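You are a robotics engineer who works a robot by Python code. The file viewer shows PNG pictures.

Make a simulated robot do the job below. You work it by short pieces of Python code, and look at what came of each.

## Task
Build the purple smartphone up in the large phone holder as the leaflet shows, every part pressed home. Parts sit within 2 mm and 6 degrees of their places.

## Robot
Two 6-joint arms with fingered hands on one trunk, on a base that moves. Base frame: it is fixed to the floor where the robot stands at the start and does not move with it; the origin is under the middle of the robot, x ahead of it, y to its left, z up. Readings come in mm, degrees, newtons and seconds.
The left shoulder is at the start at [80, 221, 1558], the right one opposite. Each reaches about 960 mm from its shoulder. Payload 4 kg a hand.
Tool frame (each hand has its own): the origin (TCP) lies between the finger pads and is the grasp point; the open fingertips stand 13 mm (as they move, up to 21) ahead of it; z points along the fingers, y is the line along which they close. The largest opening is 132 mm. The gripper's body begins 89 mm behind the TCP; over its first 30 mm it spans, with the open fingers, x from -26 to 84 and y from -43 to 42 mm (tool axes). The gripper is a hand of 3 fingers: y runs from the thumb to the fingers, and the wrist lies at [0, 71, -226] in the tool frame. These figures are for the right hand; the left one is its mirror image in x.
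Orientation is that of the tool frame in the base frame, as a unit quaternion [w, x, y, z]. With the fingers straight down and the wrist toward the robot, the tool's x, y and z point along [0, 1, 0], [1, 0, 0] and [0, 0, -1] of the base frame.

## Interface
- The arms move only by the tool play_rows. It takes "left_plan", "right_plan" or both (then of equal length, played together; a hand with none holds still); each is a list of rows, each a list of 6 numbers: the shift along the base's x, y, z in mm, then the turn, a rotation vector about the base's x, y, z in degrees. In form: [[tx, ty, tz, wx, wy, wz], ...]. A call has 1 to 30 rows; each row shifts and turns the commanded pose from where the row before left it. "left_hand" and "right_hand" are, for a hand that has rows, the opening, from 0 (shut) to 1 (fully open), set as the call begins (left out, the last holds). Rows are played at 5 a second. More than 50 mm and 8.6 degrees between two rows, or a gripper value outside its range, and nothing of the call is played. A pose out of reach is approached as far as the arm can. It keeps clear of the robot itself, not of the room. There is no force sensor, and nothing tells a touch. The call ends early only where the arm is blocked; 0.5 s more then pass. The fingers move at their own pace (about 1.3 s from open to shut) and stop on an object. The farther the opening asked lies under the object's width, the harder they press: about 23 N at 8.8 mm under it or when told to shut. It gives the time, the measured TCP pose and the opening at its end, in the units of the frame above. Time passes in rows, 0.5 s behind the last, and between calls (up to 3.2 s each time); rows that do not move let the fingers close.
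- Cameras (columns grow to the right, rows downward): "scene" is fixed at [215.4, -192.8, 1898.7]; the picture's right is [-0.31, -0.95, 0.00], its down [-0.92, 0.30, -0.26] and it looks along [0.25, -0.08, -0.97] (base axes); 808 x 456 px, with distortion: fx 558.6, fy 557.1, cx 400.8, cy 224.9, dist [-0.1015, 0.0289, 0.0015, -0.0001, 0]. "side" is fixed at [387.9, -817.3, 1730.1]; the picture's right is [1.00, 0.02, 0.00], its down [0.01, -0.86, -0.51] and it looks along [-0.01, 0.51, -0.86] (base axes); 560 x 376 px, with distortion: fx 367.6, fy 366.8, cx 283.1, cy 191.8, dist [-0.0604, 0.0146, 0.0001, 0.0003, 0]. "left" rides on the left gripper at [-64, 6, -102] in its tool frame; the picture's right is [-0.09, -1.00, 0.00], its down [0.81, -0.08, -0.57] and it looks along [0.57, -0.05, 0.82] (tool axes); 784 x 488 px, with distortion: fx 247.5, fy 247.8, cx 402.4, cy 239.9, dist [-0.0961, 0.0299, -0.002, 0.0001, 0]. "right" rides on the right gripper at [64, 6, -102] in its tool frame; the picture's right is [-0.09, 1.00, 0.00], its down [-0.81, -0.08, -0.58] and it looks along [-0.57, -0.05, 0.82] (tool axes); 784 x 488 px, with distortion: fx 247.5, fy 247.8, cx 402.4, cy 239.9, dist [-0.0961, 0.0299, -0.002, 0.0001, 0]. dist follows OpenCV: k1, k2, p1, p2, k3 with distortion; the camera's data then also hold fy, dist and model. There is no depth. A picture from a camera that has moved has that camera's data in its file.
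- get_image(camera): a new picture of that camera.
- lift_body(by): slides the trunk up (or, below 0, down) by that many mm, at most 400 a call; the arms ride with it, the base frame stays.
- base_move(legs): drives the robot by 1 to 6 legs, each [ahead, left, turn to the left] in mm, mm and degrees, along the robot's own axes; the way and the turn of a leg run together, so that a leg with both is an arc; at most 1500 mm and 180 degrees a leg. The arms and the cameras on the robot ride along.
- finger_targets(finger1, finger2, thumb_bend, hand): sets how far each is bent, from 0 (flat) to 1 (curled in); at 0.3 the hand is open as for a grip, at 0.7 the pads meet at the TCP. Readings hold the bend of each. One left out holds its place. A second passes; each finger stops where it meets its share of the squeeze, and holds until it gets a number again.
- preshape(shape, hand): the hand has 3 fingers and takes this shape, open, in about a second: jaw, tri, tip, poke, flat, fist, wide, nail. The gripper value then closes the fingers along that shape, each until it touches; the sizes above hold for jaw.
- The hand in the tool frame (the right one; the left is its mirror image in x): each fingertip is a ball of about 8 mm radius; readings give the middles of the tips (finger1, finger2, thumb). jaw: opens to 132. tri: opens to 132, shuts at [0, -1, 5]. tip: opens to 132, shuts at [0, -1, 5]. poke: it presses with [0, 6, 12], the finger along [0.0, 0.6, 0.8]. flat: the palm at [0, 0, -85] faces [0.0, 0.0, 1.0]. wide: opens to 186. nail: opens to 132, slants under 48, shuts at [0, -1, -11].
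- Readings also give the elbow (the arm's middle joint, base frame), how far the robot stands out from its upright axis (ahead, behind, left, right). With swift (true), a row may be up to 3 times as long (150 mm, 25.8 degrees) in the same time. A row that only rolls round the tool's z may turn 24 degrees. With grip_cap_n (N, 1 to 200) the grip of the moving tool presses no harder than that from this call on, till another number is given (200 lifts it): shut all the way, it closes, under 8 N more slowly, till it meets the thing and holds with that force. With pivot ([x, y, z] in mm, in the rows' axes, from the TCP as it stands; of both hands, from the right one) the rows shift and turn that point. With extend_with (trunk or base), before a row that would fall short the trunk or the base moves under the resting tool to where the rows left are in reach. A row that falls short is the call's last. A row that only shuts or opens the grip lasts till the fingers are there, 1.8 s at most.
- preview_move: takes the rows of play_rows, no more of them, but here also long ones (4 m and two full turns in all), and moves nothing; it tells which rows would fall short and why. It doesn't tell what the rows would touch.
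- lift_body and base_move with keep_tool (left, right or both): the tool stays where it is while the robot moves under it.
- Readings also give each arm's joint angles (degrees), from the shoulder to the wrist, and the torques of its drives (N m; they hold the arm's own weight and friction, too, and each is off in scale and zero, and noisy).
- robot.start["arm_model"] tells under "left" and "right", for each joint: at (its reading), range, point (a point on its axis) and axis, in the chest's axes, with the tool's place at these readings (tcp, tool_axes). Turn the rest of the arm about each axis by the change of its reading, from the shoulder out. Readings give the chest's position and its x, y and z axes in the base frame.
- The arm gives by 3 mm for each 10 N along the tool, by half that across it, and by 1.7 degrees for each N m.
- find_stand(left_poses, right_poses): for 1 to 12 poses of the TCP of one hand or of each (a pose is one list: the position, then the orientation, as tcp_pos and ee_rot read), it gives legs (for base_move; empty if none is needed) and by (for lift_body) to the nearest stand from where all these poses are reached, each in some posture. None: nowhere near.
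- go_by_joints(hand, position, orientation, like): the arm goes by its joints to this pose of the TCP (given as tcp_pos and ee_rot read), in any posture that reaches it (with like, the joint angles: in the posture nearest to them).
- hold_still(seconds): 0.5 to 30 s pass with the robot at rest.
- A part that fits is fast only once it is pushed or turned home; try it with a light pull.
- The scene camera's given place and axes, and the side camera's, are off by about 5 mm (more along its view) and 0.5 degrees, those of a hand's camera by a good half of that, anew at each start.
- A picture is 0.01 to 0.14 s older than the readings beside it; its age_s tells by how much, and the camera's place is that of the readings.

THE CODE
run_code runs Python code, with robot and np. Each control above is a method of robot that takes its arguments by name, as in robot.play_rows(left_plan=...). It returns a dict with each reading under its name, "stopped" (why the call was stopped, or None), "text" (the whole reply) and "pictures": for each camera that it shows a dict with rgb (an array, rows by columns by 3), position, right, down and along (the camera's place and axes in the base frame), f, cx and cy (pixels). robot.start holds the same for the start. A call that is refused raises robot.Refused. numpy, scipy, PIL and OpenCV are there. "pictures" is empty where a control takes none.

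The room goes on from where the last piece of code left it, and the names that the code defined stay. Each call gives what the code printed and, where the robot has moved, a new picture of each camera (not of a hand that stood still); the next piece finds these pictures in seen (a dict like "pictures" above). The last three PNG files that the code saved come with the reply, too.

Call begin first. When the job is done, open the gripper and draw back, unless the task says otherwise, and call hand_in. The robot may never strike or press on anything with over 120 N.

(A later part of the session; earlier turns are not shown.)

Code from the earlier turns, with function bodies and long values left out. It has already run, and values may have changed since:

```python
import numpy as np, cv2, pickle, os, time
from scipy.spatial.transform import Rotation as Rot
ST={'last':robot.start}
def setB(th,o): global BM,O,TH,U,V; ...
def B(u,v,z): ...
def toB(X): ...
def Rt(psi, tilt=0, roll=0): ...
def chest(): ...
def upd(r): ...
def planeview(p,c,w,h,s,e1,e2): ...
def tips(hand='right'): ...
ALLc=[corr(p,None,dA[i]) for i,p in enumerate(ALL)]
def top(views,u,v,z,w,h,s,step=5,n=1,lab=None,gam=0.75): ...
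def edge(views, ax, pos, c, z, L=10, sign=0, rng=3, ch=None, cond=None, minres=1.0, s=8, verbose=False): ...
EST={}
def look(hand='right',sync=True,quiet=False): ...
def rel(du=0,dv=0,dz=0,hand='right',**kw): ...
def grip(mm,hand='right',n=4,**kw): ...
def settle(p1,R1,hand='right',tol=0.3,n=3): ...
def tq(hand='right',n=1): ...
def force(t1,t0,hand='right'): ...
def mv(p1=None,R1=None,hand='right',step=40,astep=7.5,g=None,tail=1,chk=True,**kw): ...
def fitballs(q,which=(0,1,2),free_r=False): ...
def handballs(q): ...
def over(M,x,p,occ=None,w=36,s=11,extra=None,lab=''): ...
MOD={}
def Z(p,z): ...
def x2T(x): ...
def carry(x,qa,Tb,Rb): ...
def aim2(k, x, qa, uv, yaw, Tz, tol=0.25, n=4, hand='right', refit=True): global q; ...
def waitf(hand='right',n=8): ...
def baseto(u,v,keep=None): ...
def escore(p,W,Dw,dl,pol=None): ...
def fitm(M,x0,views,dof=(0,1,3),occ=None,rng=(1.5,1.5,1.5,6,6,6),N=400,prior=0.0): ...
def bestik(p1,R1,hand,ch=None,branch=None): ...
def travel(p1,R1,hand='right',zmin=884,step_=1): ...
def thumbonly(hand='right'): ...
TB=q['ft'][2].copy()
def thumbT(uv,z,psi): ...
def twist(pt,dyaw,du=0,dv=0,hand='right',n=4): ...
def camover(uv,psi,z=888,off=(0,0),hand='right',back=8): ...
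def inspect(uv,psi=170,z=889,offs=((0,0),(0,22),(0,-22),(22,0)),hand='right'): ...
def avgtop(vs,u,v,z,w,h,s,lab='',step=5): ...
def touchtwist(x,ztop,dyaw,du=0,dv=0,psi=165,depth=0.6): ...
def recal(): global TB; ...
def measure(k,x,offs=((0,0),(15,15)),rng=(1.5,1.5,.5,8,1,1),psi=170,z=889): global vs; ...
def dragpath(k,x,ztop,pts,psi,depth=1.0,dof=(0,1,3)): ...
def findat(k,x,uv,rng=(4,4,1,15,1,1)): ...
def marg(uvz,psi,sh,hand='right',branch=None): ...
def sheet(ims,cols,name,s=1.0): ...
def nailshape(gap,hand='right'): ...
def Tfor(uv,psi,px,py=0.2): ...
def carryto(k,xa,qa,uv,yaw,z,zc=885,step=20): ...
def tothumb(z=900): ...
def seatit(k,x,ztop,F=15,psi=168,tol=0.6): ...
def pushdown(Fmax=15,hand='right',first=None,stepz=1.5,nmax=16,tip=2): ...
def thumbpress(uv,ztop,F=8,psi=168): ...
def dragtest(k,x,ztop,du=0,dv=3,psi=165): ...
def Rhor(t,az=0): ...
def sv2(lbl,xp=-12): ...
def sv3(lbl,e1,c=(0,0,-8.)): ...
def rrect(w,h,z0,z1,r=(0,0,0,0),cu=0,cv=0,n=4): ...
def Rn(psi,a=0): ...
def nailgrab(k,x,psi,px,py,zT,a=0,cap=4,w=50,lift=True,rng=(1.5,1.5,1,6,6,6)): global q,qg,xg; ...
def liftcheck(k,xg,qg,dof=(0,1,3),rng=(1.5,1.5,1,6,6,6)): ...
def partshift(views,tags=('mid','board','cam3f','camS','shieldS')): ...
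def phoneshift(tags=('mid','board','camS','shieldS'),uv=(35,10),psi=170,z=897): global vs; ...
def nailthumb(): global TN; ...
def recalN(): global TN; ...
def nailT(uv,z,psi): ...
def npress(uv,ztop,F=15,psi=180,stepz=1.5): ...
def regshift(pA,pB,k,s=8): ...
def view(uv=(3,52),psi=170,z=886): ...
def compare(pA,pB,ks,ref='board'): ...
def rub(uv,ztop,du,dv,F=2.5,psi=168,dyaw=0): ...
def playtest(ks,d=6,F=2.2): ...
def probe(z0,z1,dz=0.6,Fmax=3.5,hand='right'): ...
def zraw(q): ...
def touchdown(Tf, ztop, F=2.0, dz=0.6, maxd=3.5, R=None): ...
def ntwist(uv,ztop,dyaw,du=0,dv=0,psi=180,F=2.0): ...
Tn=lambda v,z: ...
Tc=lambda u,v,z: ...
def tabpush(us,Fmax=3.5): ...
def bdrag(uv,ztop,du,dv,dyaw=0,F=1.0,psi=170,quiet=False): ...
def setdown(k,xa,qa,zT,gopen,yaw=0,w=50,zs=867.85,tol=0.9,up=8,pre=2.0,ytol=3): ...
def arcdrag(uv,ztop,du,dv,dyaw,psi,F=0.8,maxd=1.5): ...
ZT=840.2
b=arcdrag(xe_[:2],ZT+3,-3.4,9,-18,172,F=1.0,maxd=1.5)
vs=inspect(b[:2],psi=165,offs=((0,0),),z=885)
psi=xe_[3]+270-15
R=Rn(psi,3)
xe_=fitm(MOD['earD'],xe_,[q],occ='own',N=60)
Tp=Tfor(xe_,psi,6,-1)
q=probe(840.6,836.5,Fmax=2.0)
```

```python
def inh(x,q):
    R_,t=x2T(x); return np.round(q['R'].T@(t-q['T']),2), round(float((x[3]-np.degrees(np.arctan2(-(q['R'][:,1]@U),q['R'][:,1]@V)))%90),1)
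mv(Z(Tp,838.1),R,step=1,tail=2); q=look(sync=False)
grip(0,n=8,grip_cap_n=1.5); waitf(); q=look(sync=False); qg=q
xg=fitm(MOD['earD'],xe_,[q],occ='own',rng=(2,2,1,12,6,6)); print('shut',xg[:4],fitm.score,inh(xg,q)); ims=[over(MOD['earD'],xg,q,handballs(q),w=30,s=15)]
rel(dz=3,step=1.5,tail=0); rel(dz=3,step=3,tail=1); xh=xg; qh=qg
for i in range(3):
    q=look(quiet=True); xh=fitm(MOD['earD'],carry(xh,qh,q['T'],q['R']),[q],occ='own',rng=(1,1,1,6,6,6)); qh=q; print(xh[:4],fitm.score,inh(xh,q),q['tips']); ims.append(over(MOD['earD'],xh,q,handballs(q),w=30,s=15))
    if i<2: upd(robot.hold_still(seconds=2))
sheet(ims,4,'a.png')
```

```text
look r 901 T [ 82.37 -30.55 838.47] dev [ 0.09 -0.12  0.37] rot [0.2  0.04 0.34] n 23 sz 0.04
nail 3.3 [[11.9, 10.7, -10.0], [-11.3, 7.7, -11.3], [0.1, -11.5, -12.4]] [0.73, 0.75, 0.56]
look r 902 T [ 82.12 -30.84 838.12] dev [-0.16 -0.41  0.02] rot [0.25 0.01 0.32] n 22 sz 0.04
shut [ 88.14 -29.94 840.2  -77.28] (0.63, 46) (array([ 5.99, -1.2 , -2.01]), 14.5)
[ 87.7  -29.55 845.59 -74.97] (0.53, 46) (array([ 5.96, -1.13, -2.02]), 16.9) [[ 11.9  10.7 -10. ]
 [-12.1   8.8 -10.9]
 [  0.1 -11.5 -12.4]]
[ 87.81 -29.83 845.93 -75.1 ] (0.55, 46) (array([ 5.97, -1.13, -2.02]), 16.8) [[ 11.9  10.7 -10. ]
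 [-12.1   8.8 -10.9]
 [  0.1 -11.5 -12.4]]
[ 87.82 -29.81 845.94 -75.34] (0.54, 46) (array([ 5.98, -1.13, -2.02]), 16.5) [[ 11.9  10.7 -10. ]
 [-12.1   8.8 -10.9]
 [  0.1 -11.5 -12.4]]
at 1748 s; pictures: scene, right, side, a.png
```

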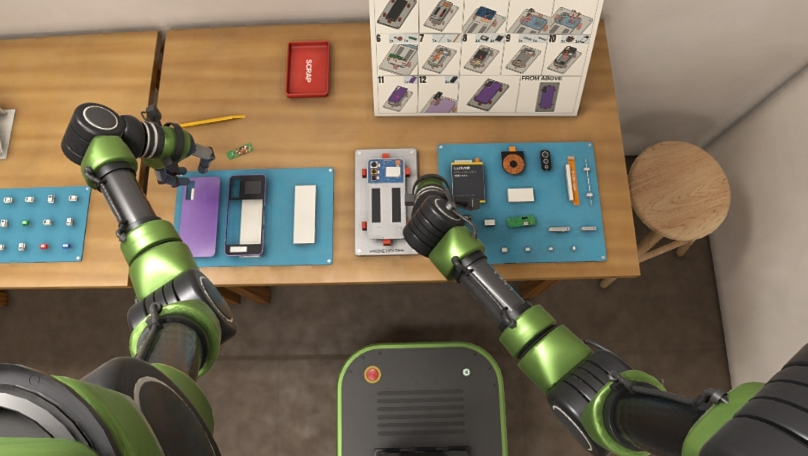

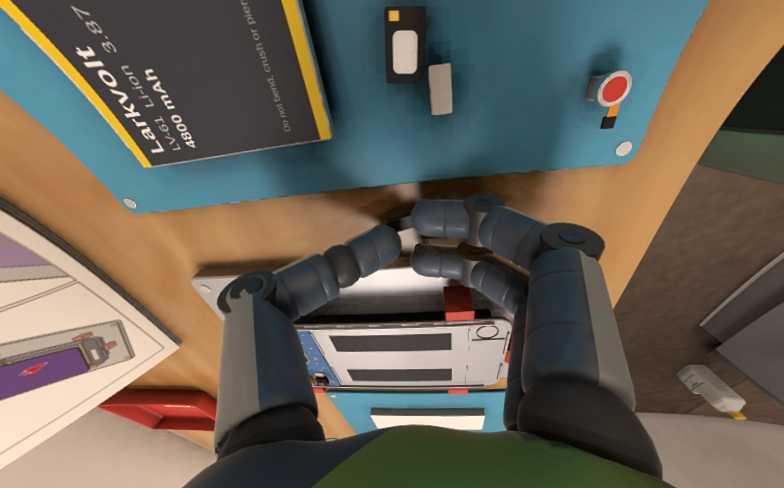

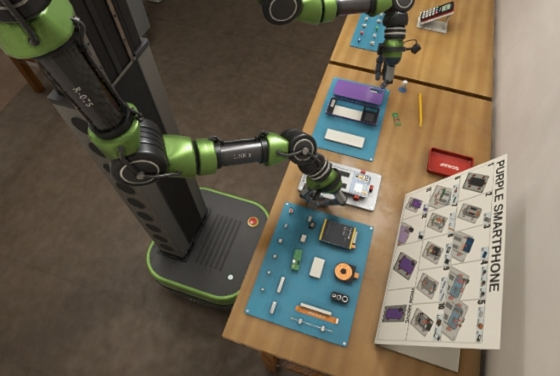

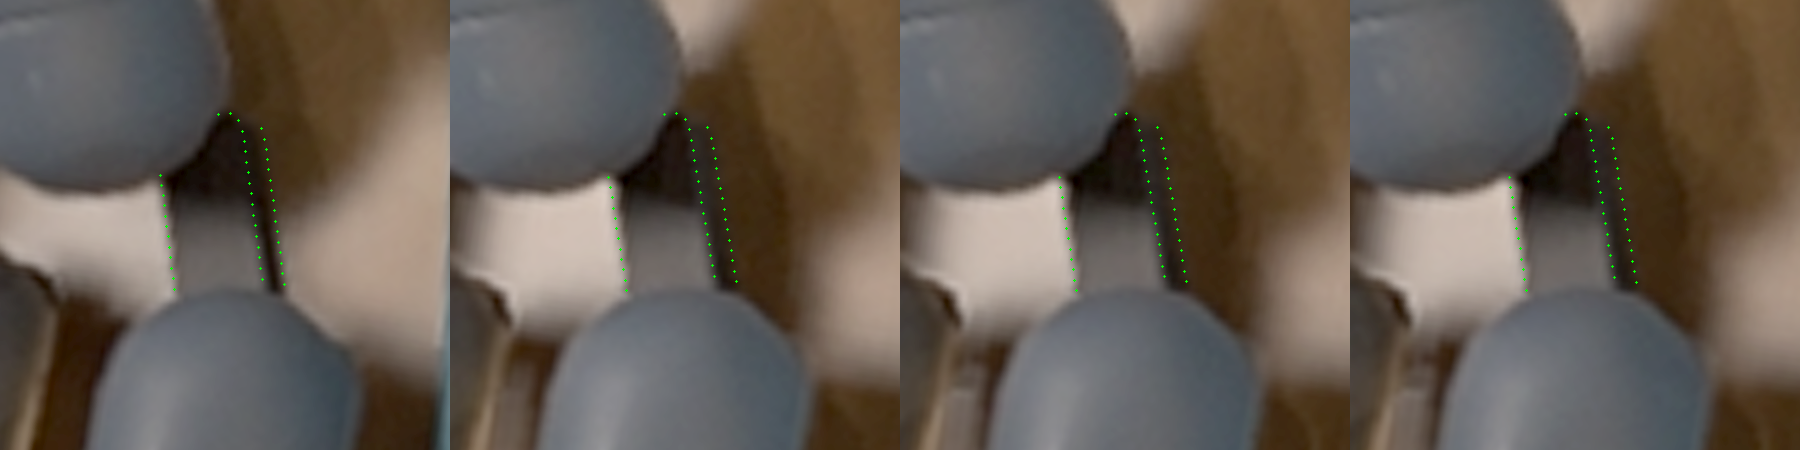

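```python
def tumble(d,h,mu,tau=0.004,W=6.7,H=3.0,step=7.7,T=0.22,dt=5e-5):
    # vectorised over arrays d,h,mu ; step top at y=step for x<0
    d,h,mu=np.broadcast_arrays(*[np.array(a,float) for a in (d,h,mu)]); x=d.copy(); y=step+H/2+h; th=np.zeros_like(x); vx=th.copy(); vy=th.copy(); w=th.copy(); k2=(W*W+H*H)/12; K=1/tau**2; Dm=2/tau
    for i in range(int(T/dt)):
        c,s=np.cos(th),np.sin(th); fx=np.zeros_like(x); fy=fx-9810.; tq_=np.zeros_like(x); C=[]
        for a,b in ((-1,-1),(1,-1),(1,1),(-1,1)):
            rx=c*a*W/2-s*b*H/2; ry=s*a*W/2+c*b*H/2; px,py=x+rx,y+ry
            C.append((rx,ry,0*x,0*x+1,-py))
            ins=(px<0)&(py<step); top_=(step-py)<(-px); C.append((rx,ry,np.where(top_,0,1.),np.where(top_,1.,0),np.where(ins,np.minimum(step-py,-px),-1)))
        rx,ry=-x,step-y; lx=c*rx+s*ry; ly=-s*rx+c*ry; p1=W/2-abs(lx); p2=H/2-abs(ly); u2=p2<p1
        nx=np.where(u2,np.sign(ly)*s,-np.sign(lx)*c); ny=np.where(u2,-np.sign(ly)*c,-np.sign(lx)*s); C.append((rx,ry,nx,ny,np.minimum(p1,p2)))
        for rx,ry,nx,ny,pen in C:
            ux,uy=vx-w*ry,vy+w*rx; vn=ux*nx+uy*ny; vt=-ux*ny+uy*nx; me=1/(1+(rx*ny-ry*nx)**2/k2)
            fn=np.where(pen>0,np.maximum(0,me*(K*pen*5-Dm*vn*2.3)),0); ft_=-np.clip(vt*1500,-mu*fn,mu*fn)
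            gx,gy=fn*nx-ft_*ny,fn*ny+ft_*nx; fx+=gx; fy+=gy; tq_+=rx*gy-ry*gx
        vx+=fx*dt; vy+=fy*dt; w+=tq_/k2*dt; x+=vx*dt; y+=vy*dt; th+=w*dt
    return -np.degrees(th),x
dd=np.array([0.3,0.6,1,1.5,2,2.5,3]); hh=np.array([0.2,1,2,4,7,11])
for mu in (0.3,0.5,0.9):
    a,xx=tumble(dd[None,:],hh[:,None],mu); print('mu',mu); print(np.round(a).astype(int)); 
print(np.round(xx))
```

```text
mu 0.3
[[ 90  90  90  90 180 180 180]
 [ 90 180  90  90  90 180 180]
 [180 180  90  90  90  90 180]
 [180 180 180 180 180  90 180]
 [180 180 180 180 180 180  90]
 [180 180 180 180 180 180 180]]
mu 0.5
[[180 180  90  90 180 180 180]
 [180 180  91  90 180 180 180]
 [180 180 180  90 180 180 180]
 [180 180 180 180 180  90 180]
 [180 180 180 180 180 180 180]
 [180 180 180 180 180 180 180]]
mu 0.9
[[180 180 180  90  90 180 180]
 [180 180 180  90 180 180 180]
 [180 180 180  90 180 180 180]
 [180 180 180 180 180  90 180]
 [180 180 180 180 180 180 180]
 [180 180 180 180 180 180 180]]
[[ 6.  6.  6.  2.  3.  9. 10.]
 [ 6.  6.  7.  3.  8.  9. 10.]
 [ 6.  6.  7.  3.  9. 10. 10.]
 [ 6.  6.  7.  7.  8.  4. 10.]
 [ 7.  7.  7.  7.  8.  8.  9.]
 [ 6.  5.  5.  5.  8.  8.  9.]]
at 1748 s; pictures: none, as the robot has not moved
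```

```python
xa,qa=xh,qh; Tq,Rq=EST['right']
mv(Z(Tq,862),step=8,tail=0)
T,R=EST['right']; xe=carry(xa,qa,T,R); Rz=Rot.from_euler('z',-90-xe[3],degrees=True).as_matrix(); T1=B(286,6,0)+Rz@(T-B(*xe[:3])); T1[2]=862
mv(T1,Rz@R,step=25,astep=4,tail=2); q=look(); tips()
ed=top(q,289,6,851.9,24,40,20,step=2)
im=planeview(q,B(289.5,6,851.9),10,10,10,U,V)[0]
xh=fitm(MOD['earD'],carry(xa,qa,q['T'],q['R']),[q],occ='own',rng=(1,1,1,6,6,6)); print(xh[:4],fitm.score,inh(xh,q))
print(edge(ALLc,'u',289.5,6,851.9,verbose=False) if True else '')
sheet([ed,over(MOD['earD'],xh,q,handballs(q),w=40,s=18)],2,'a.png')
```

```text
look r 906 T [280.44   6.45 862.79] dev [ 0.46 -0.28  0.79] rot [-0.1   0.18 -0.17] n 12 sz 0.11
nail 3.6 [[11.9, 10.7, -10.0], [-12.1, 8.8, -10.9], [0.1, -11.5, -12.4]] [0.73, 0.74, 0.57]
[286.87   5.62 864.86 -83.55] (0.76, 47) (array([ 6.4 , -1.17, -2.02]), 23.2)
(289.83, 853.69, 21, 0.09)
at 1751 s; pictures: scene, right, side, a.png
```

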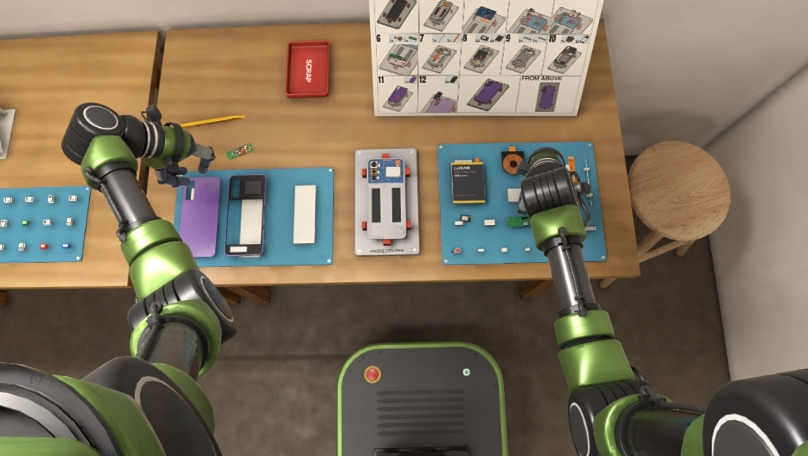

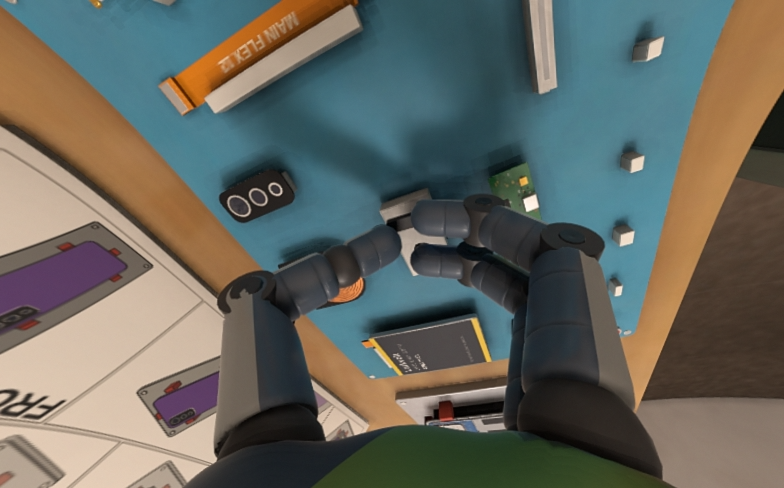

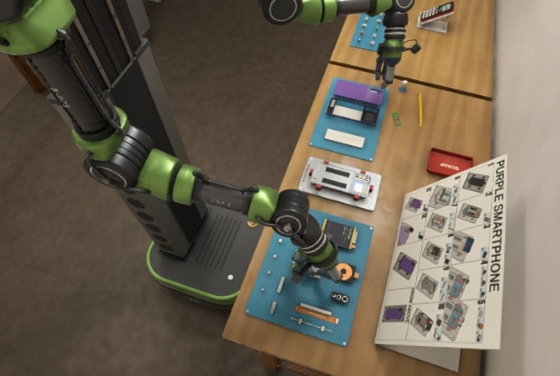

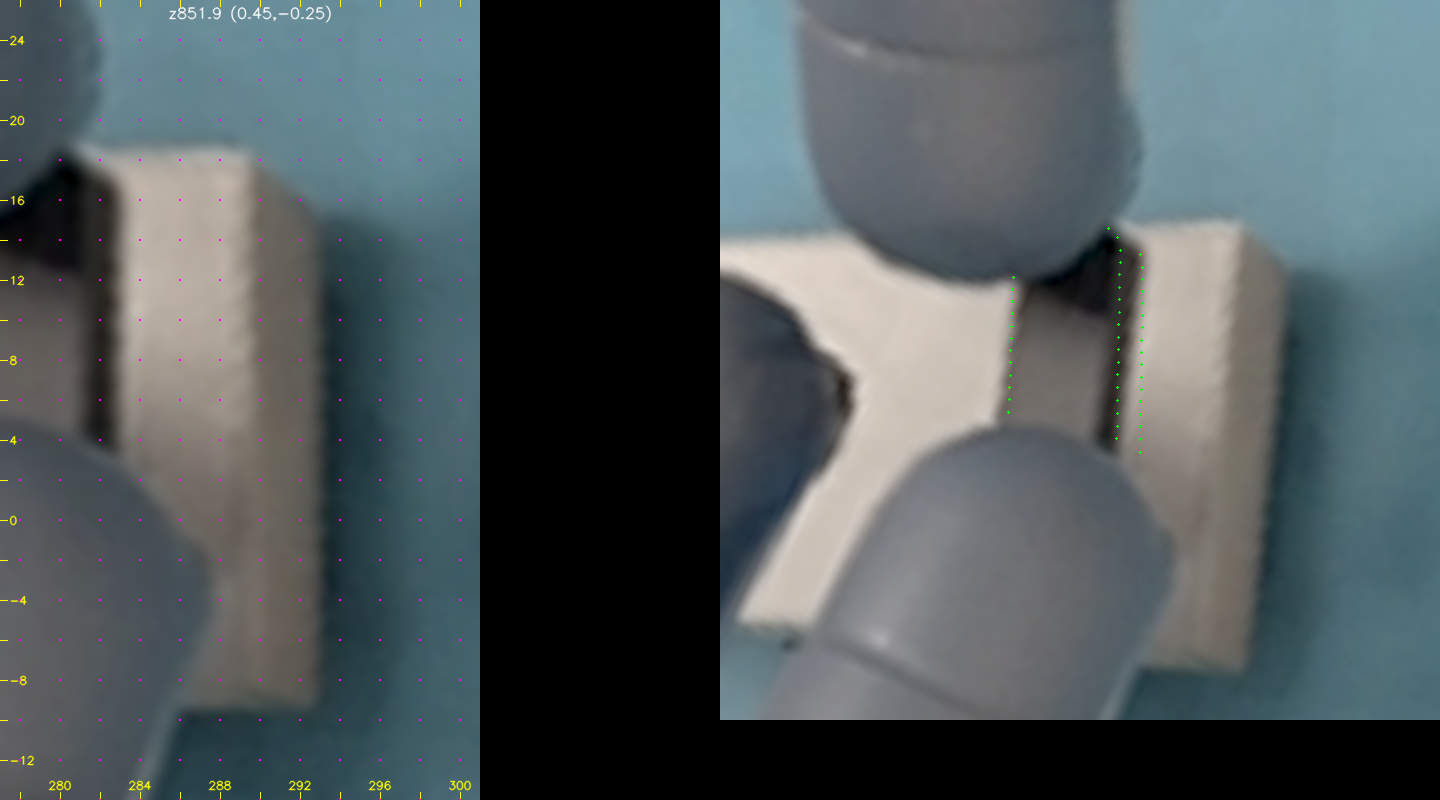

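```python
xe=aim2('earD',xa,qa,np.array([290.9,6]),-90,855.9,n=4,tol=0.3)
grip(12,n=5,grip_cap_n=10); rel(dz=8,step=8,tail=0); rel(dz=12,step=12,tail=0)
vs=inspect((297,6),psi=160,offs=((0,0),),z=876)
sheet([top(vs[0],300,6,847.2,50,44,16)],1,'a.png')
```

```text
aim 907 [290.84   5.99 857.01 -90.16] Tz 854.93 n 10
aim 908 [291.27   5.95 858.18 -90.15] Tz 856.11 n 12
aim 909 [290.62   5.76 857.85 -90.21] Tz 855.77 n 10
at 1758 s; pictures: scene, right, side, a.png
```

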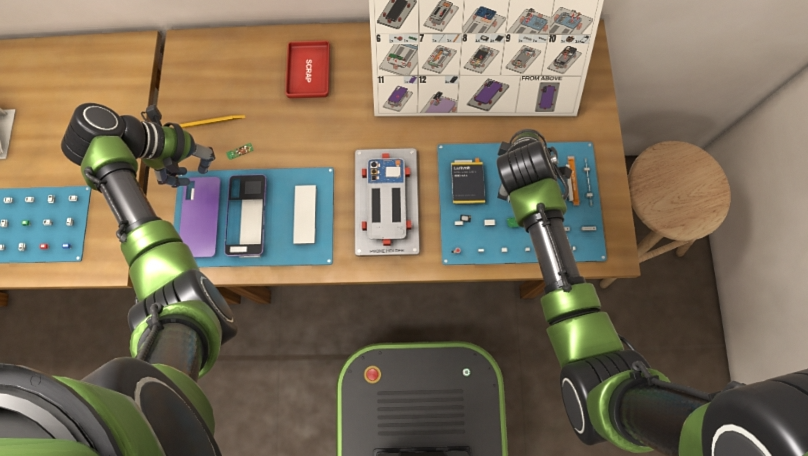

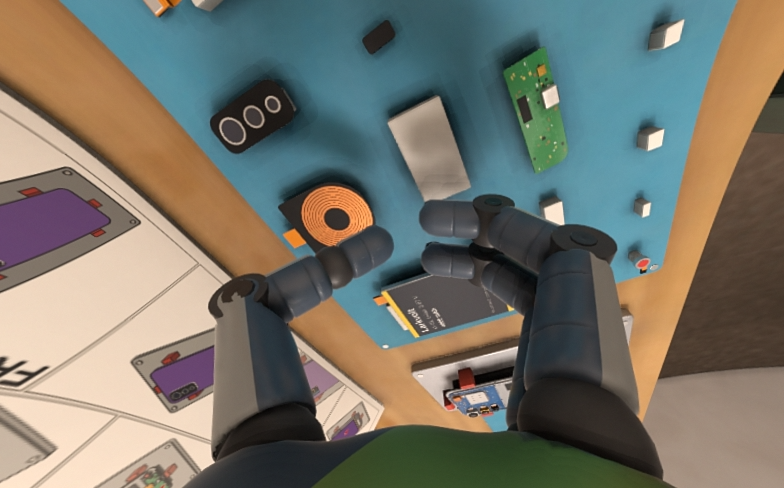

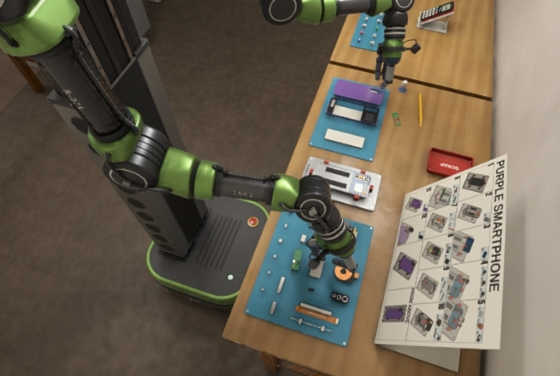

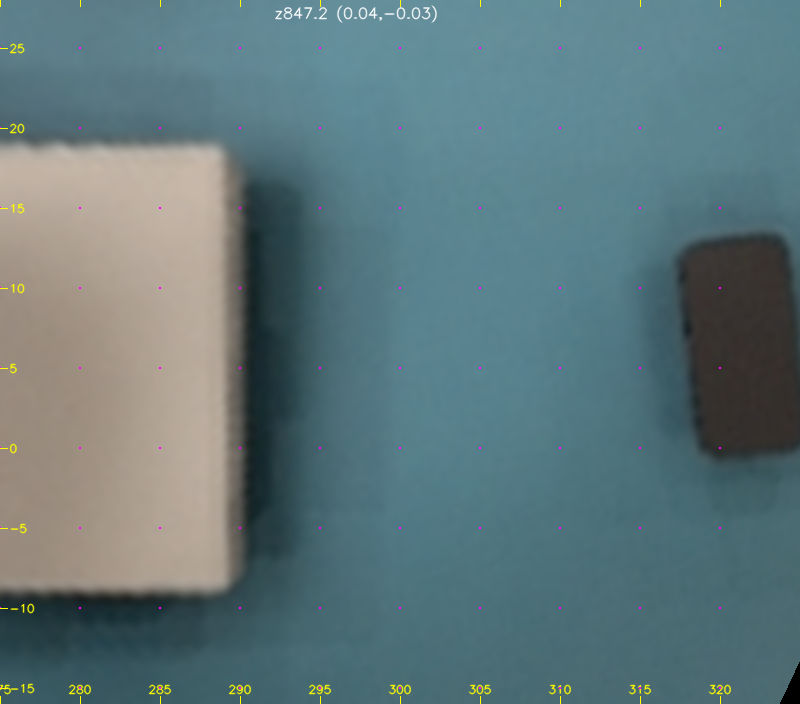

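```python
def flatpick(k,x,psi,zs,px=6,py=-1,a=3,cap=1.5,gap=12,dz=-2.0,w=30):
    global qg,xg
    R=Rn(psi,a); Tp=Tfor(x,psi,px,py); grip(gap,n=1,grip_cap_n=10)
    mv(Z(Tp,max(866,EST['right'][0][2]-10)),R,step=25); look(quiet=True); mv(Z(Tp,zs+7),R,step=8,tail=2); q=look(quiet=True)
    x=fitm(MOD[k],x,[q],occ='own',N=60,rng=(1.5,1.5,1,3,1,1)); print('seen',x[:4],fitm.score); Tp=Tfor(x,psi,px,py)
    settle(Z(Tp,zs+1.5),R,n=3,tol=0.4); mv(Z(Tp,zs+dz),R,step=1,tail=2); q=look(sync=False)
    grip(0,n=8,grip_cap_n=cap); waitf(); q=look(sync=False,quiet=True); qg=q
    xg=fitm(MOD[k],x,[q],occ='own',rng=(1.5,1.5,1,6,6,6)); print('shut',xg[:4],fitm.score,inh(xg,q)); ims=[over(MOD[k],xg,q,handballs(q),w=w,s=450/w)]
    rel(dz=3,step=1.5,tail=0); rel(dz=3,step=3,tail=1); q=look(quiet=True); tips()
    xh=fitm(MOD[k],carry(xg,qg,q['T'],q['R']),[q],occ='own',rng=(1,1,1,4,6,6)); print('lifted',xh[:4],fitm.score,inh(xh,q)); ims.append(over(MOD[k],xh,q,handballs(q),w=w,s=450/w))
    return xh,q,ims
def dy1(): t=ST['last']['right_fingertips']; return t[0][1]-t[2][1]
def tipoff(h,d):
    global xe_,vs
    psi=(xe_[3]%180)+90-15; psi=psi-180 if psi>200 else psi; psi=psi+180 if psi<100 else psi; print('psi',psi)
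    xh,q,ims=flatpick('earD',xe_,psi,844.2)
    if dy1()<19: print('not held'); sheet(ims,3,'a.png'); return
    xa,qa=xg.copy(),qg; xa[3]=(xa[3]%180)-180; mv(Z(EST['right'][0],856),step=6,tail=0)
    T,R=EST['right']; xe=carry(xa,qa,T,R); Rz=Rot.from_euler('z',-90-xe[3],degrees=True).as_matrix(); T1=B(289.6+d,6,0)+Rz@(T-B(*xe[:3])); T1[2]=856
    mv(T1,Rz@R,step=12,astep=4,tail=1); look(quiet=True)
    aim2('earD',xa,qa,np.array([289.6+d,6]),-90,849.9+h,n=4,tol=0.3)
    grip(12,n=5,grip_cap_n=10); rel(dz=8,step=8,tail=0); rel(dz=12,step=12,tail=0)
    vs=inspect((305,6),psi=160,offs=((0,0),),z=876); ims.append(top(vs[0],305,6,847.2,50,44,12)); sheet(ims,3,'a.png')
xe_=fitm(MOD['earD'],[321.5,6.5,844.2,-85],vs,occ='own',rng=(2,2,1,8,1,1)); print(xe_,fitm.score)
tipoff(0.8,1.1)
```

```text
[321.43   6.32 844.2  -83.33   0.     0.  ] (0.64, 50)
psi 171.67121664622857
seen [323.01   6.09 844.2  -83.59] (0.53, 73)
settle r 913 T [317.1    5.74 845.77] err [ 0.18 -0.22  0.07] rot [ 0.05 -0.34  0.24] n 14 it 0
look r 914 T [317.4    5.91 842.62] dev [ 0.47 -0.05  0.42] rot [-0.16  0.12  0.22] n 15 sz 0.13
nail 2.5 [[11.4, 12.5, -10.0], [-11.9, 8.5, -11.5], [0.1, -10.3, -11.9]] [0.73, 0.74, 0.58]
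shut [322.78   6.08 844.2  -82.17] (0.42, 49) (array([ 5.32, -1.02, -1.28]), 15.9)
nail 2.5 [[12.0, 10.8, -9.9], [-11.9, 8.5, -11.5], [0.1, -10.3, -11.9]] [0.73, 0.74, 0.58]
lifted [321.33   6.66 849.45 -79.63] (0.36, 39) (array([ 3.69, -0.71, -1.3 ]), 18.5)
aim 918 [291.07   5.76 852.57 -90.11] Tz 851.26 n 10
aim 919 [290.53   5.68 852.19 -90.08] Tz 850.88 n 10
aim 920 [290.73   5.74 851.97 -90.12] Tz 850.65 n 10
at 1775 s; pictures: scene, right, side, a.png
```

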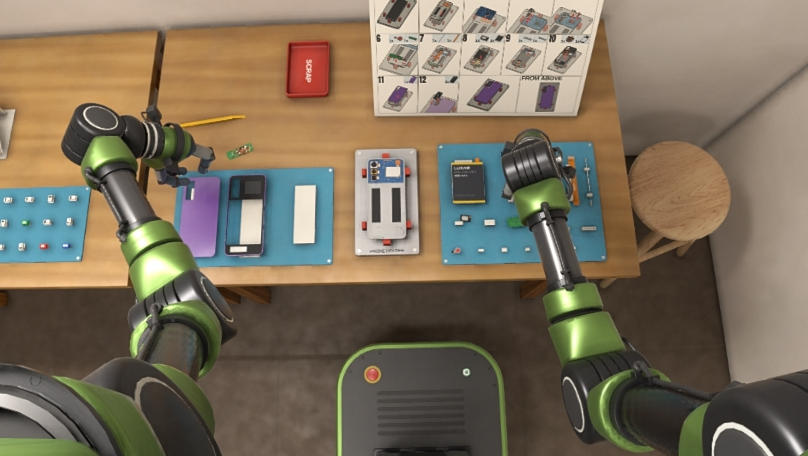

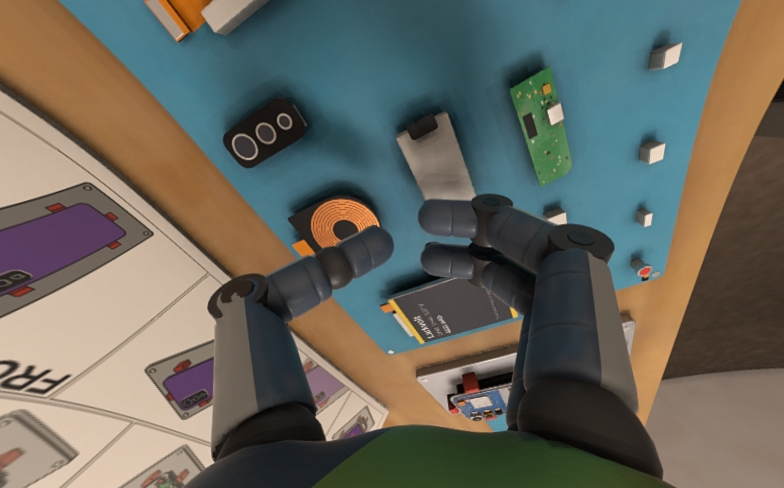

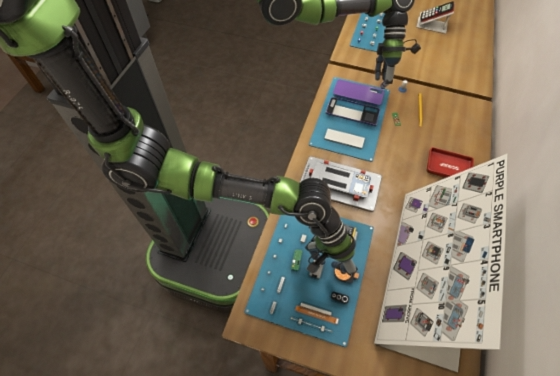

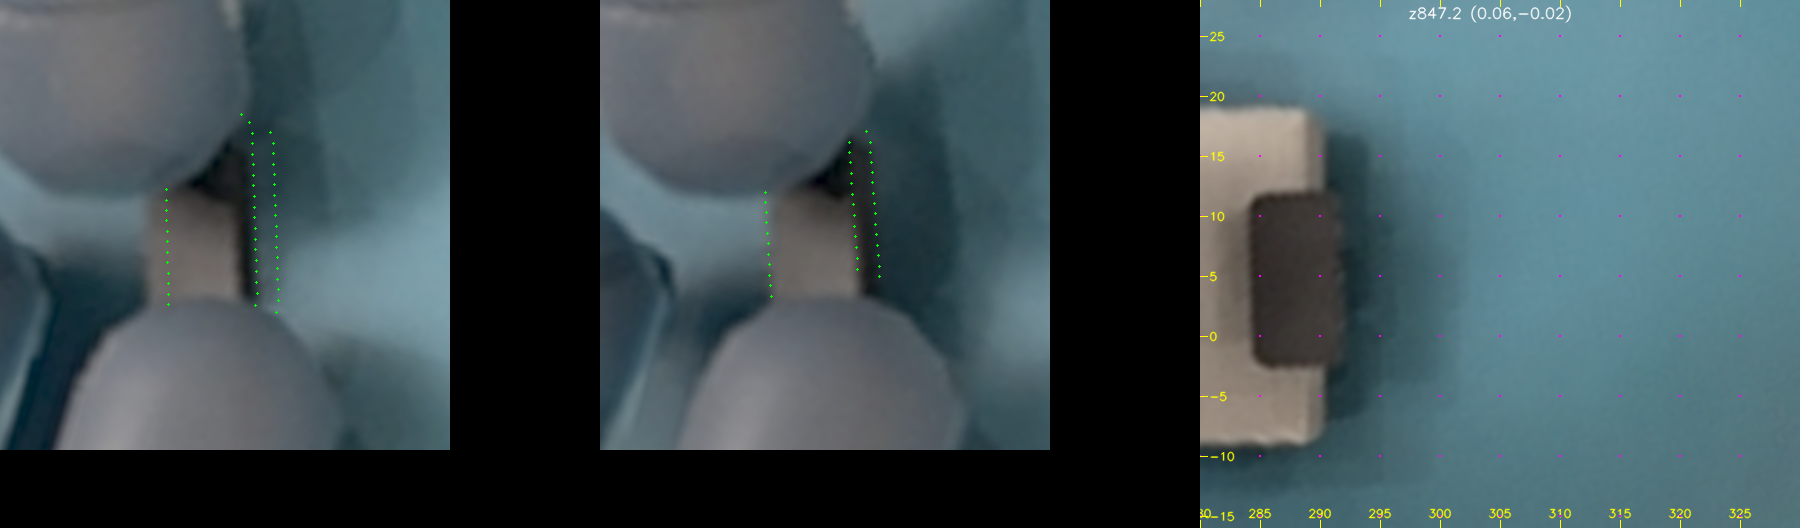

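```python
xe_=fitm(MOD['earD'],[288.2,4.7,851.9,-90],vs,occ='own',rng=(1,1,1,3,1,1)); print(xe_,fitm.score)
tothumb(897)
q,t0=touchdown(lambda z:thumbT(xe_[:2]+[-1.2,0],z,155),854.9,0.8,dz=0.5,R=Rt(155),maxd=1.0)
twist(EST['right'][0]+EST['right'][1]@TB,0,290.6-xe_[0]+0.3,0,n=4); rel(dz=14,step=14,tail=1)
rel(dz=15,step=15,tail=0); vs=inspect((305,6),psi=160,offs=((0,0),),z=888); sheet([top(vs[0],305,6,847.2,60,44,14)],1,'a.png')
```

```text
[289.15   4.62 851.9  -87.74   0.     0.  ] (0.49, 66)
fingers 145.5 [[12.1, 103.0, -12.4], [-11.7, 103.2, -13.1], [-0.1, -54.6, 4.6]] [0.0, 0.01, 0.42]
look r 922 T [253.7   30.72 896.45] dev [ 0.04  0.59 -0.55] rot [-0.04  0.02  0.04] n 29 sz 0.09
TB [  0.  -55.3   5.1] [ -0.1 -54.6   4.6]
  down 0.0:0.7/2.5N
at 1791 s; pictures: scene, right, side, a.png
```

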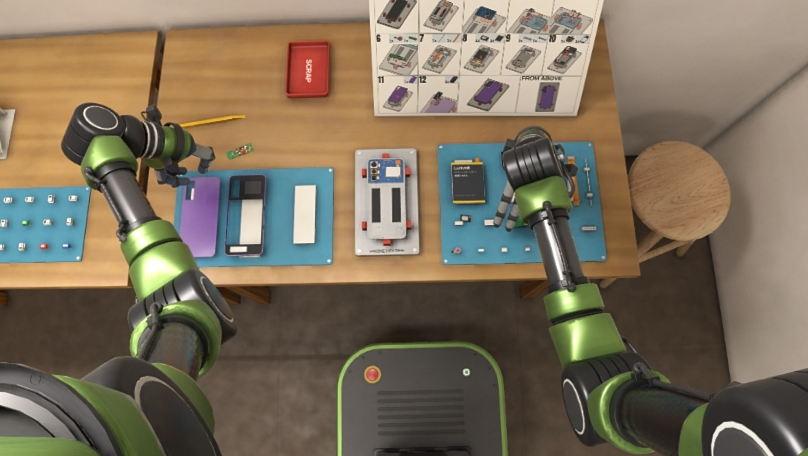

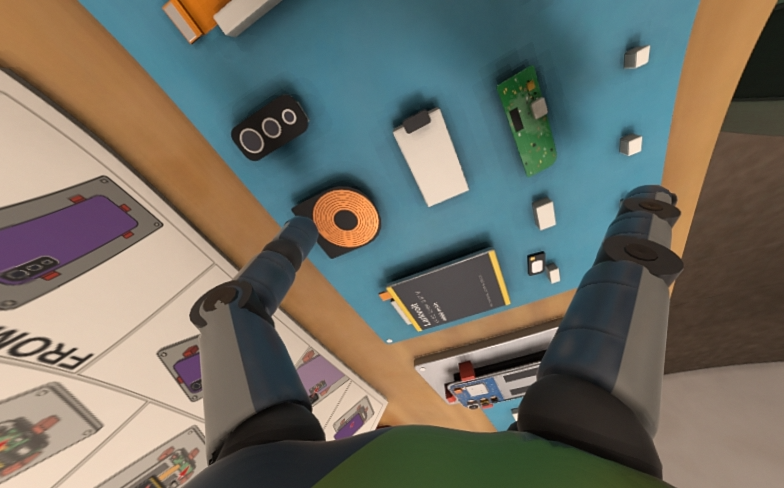

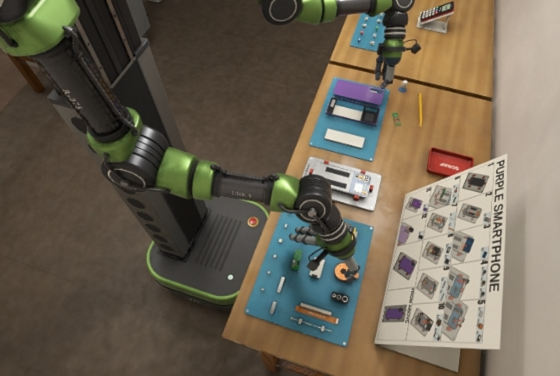

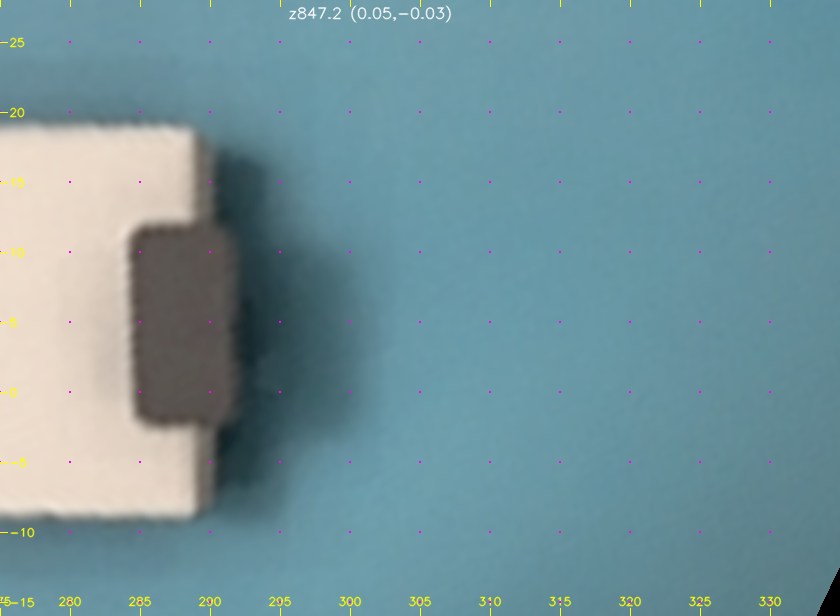

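```python
def recal():
    global TB
    q=look(quiet=True); fitballs(q,(2,)); TB=np.array([0,(2*q['ft'][2][1]+q['tips'][2][1])/3,(q['ft'][2][2]+q['tips'][2][2]+2*3.7)/4]); print('TB',TB,q['ft'][2],q['tips'][2]); return q
recal()
def slide(uv,ztop,du,dv,dyaw=0,psi=165,depth=0.8,up=12):
    R=Rt(psi); mv(thumbT(uv,ztop+9,psi),R,step=25,tail=1); look(quiet=True); mv(thumbT(uv,ztop+1.5,psi),R,step=4,tail=2); look(quiet=True); mv(thumbT(uv,ztop+1.5,psi),R,tail=1)
    mv(thumbT(uv,ztop-depth,psi),R,step=1,tail=2); q=look(sync=False,quiet=True); b0=toB(q['T']+q['R']@(TB+[0,0,8.7]))
    twist(EST['right'][0]+EST['right'][1]@TB,dyaw,du,dv,n=min(27,max(3,int(abs(dyaw)/2.8)+1,int(np.hypot(du,dv)/(0.6 if np.hypot(du,dv)<8 else 2.5))))); q=look(sync=False,quiet=True); b=toB(q['T']+q['R']@(TB+[0,0,8.7])); print('  slide',b0,'->',b)
    rel(dz=up,step=up if up>12 else 4,tail=0); return b
slide([287.5,4.7],854.9,2.7,0,psi=155,depth=1.0,up=14)
rel(dz=15,step=15,tail=0); vs=inspect((305,6),psi=160,offs=((0,0),),z=888); sheet([top(vs[0],305,6,847.2,60,44,14)],1,'a.png')
```

```text
TB [  0.  -55.    4.2] [  0.  -55.2   4.8] [ -0.1 -54.6   4.6]
  slide [288.28   5.29 855.04] -> [290.23   4.58 854.34]
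at 1800 s; pictures: scene, side, a.png
```

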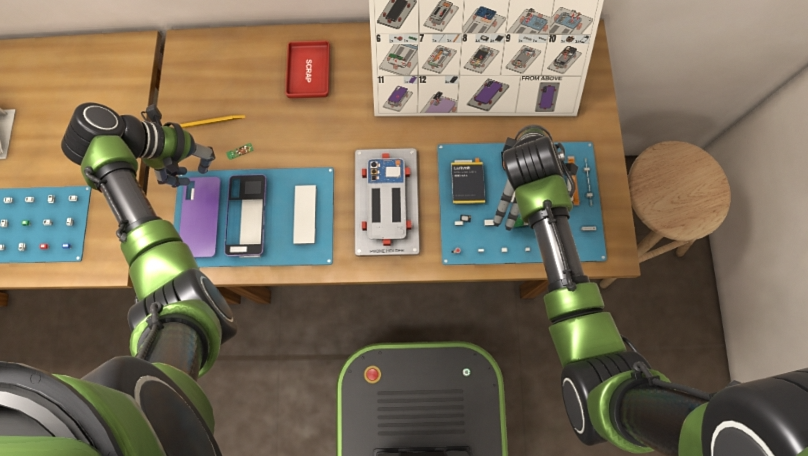

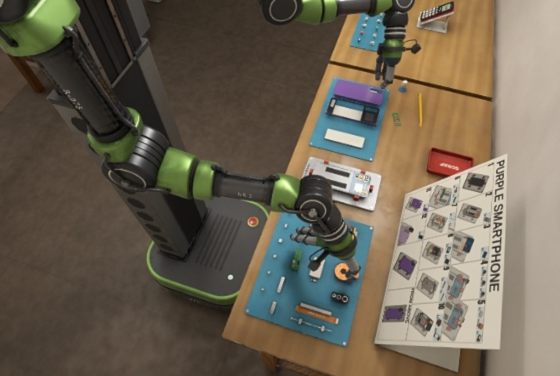

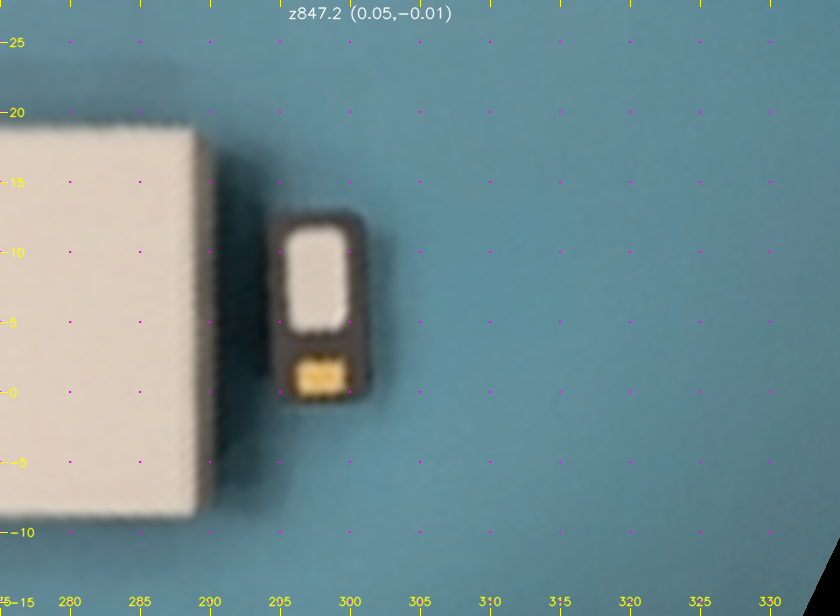

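```python
DK=MOD['cam3'][0]['pol']; WH=MOD['ear'][1]['pol']; OR=MOD['ear'][2]['pol']
MOD['ear']=[dict(rrect(13.8,6.6,0,3.0,(1.2,)*4,n=2),pol=DK),dict(rrect(7.5,4.4,3.0,3.1,(1,)*4,cu=-2.0,n=2),pol=WH),dict(rrect(2.6,3.5,3.0,3.1,cu=4.9),pol=OR)]
x=fitm(MOD['ear'],[297.8,6,844.2,-88],vs,occ='own'); print(x,fitm.score); im0=over(MOD['ear'],x,vs[0],None,w=24,s=20)
b=slide(x[:2]+[0.5,0],847.2,16,-4,0,psi=110,depth=0.8)
x,q=findat('ear',x,b[:2])
b=slide(x[:2],847.2,14,-14,55,psi=110,depth=0.9)
x[3]+=25; x,q=findat('ear',x,b[:2],rng=(4,4,1,30,1,1))
sheet([im0,over(MOD['ear'],x,q,handballs(q),w=24,s=20)],2,'a.png')
```

```text
[297.97   5.98 844.2  -86.54   0.     0.  ] (0.65, 94)
  slide [298.34   5.28 846.92] -> [314.61   1.83 847.01]
ear [313.43   2.08 844.2  -90.48] (0.74, 118)
  slide [313.82   1.54 846.17] -> [327.98 -11.81 845.95]
ear [332.42  -7.44 844.2  -41.38] (0.46, 118)
at 1818 s; pictures: scene, right, side, a.png
```

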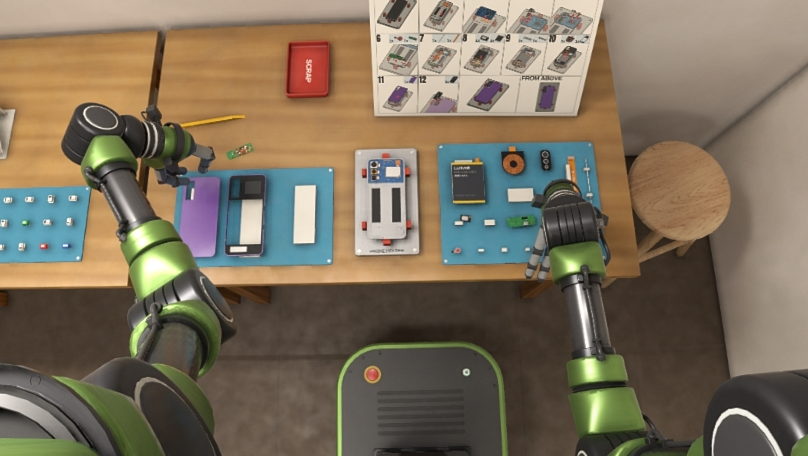

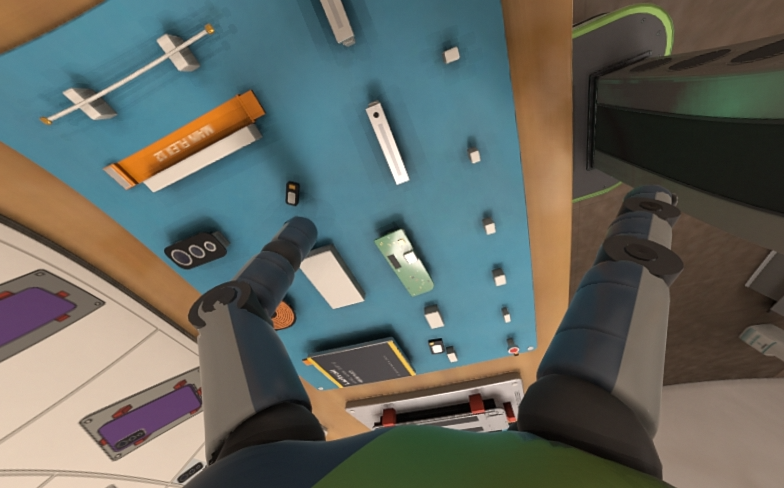

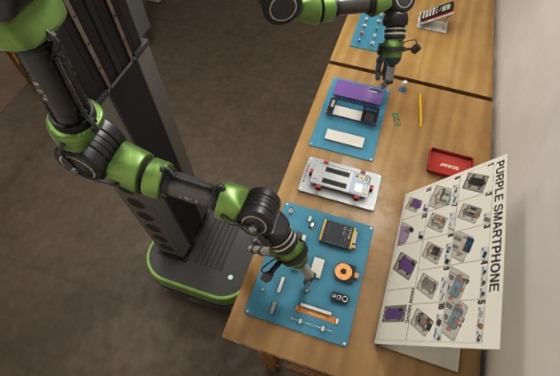

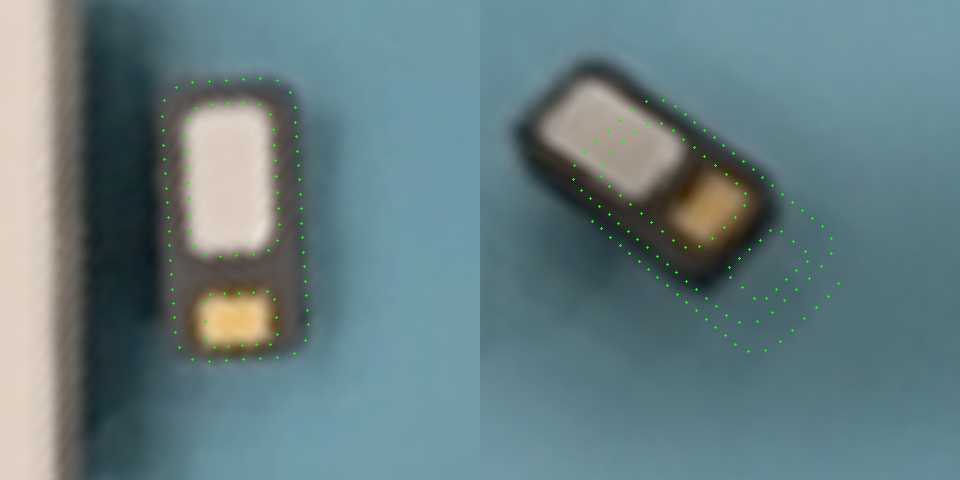

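```python
x=fitm(MOD['ear'],[329,-4.5,844.2,-41],[q],occ='own',rng=(2,2,1,8,1,1),N=1000); print(x,fitm.score)
mv(Z(EST['right'][0],895),Rt(150),tail=0); nailshape(12); psi=x[3]-90-15
travel(Z(Tfor(x,psi,6,-1),885),Rn(psi,3),zmin=870); look()
xh,q,ims=flatpick('ear',x,psi,844.2)
upd(robot.hold_still(seconds=2)); q=look(quiet=True); x2=fitm(MOD['ear'],xh,[q],occ='own',rng=(1,1,1,4,6,6)); print(x2[:4],fitm.score,inh(x2,q),dy1()); ims.append(over(MOD['ear'],x2,q,handballs(q),w=30,s=15))
sheet(ims,3,'a.png')
```

```text
[329.07  -4.6  844.2  -36.69   0.     0.  ] (0.75, 118)
nail 13.2 [[12.0, 14.0, -10.7], [-11.9, 13.7, -11.0], [0.1, -16.4, -11.8]] [0.72, 0.72, 0.52]
look r 943 T [325.16  -9.24 883.35] dev [ 0.19 -0.13 -1.65] rot [-0.41  0.37  0.16] n 19 sz 0.09
seen [329.13  -4.51 844.2  -38.55] (0.76, 117)
settle r 948 T [325.09  -9.89 845.77] err [ 0.05 -0.88  0.07] rot [0.41 0.22 0.18] n 20 it 2
look r 949 T [325.96  -8.63 842.36] dev [0.92 0.39 0.16] rot [-0.1  -0.24 -0.29] n 21 sz 0.05
nail 4.5 [[11.9, 11.2, -11.6], [-12.6, 8.0, -11.8], [0.7, -10.7, -11.2]] [0.73, 0.75, 0.56]
shut [328.38  -4.72 844.2  -36.96] (0.6, 69) (array([ 4.67, -1.3 , -1.34]), 15.0)
nail 4.5 [[11.9, 11.2, -11.6], [-12.6, 8.0, -11.8], [0.7, -10.7, -11.2]] [0.73, 0.75, 0.56]
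lifted [328.32  -3.83 849.45 -36.29] (0.6, 68) (array([ 4.72, -1.55, -1.33]), 15.6)
[328.67  -4.2  849.45 -36.04] (0.62, 69) (array([ 4.52, -1.55, -1.  ]), 15.9) 21.9
at 1847 s; pictures: scene, right, side, a.png
```

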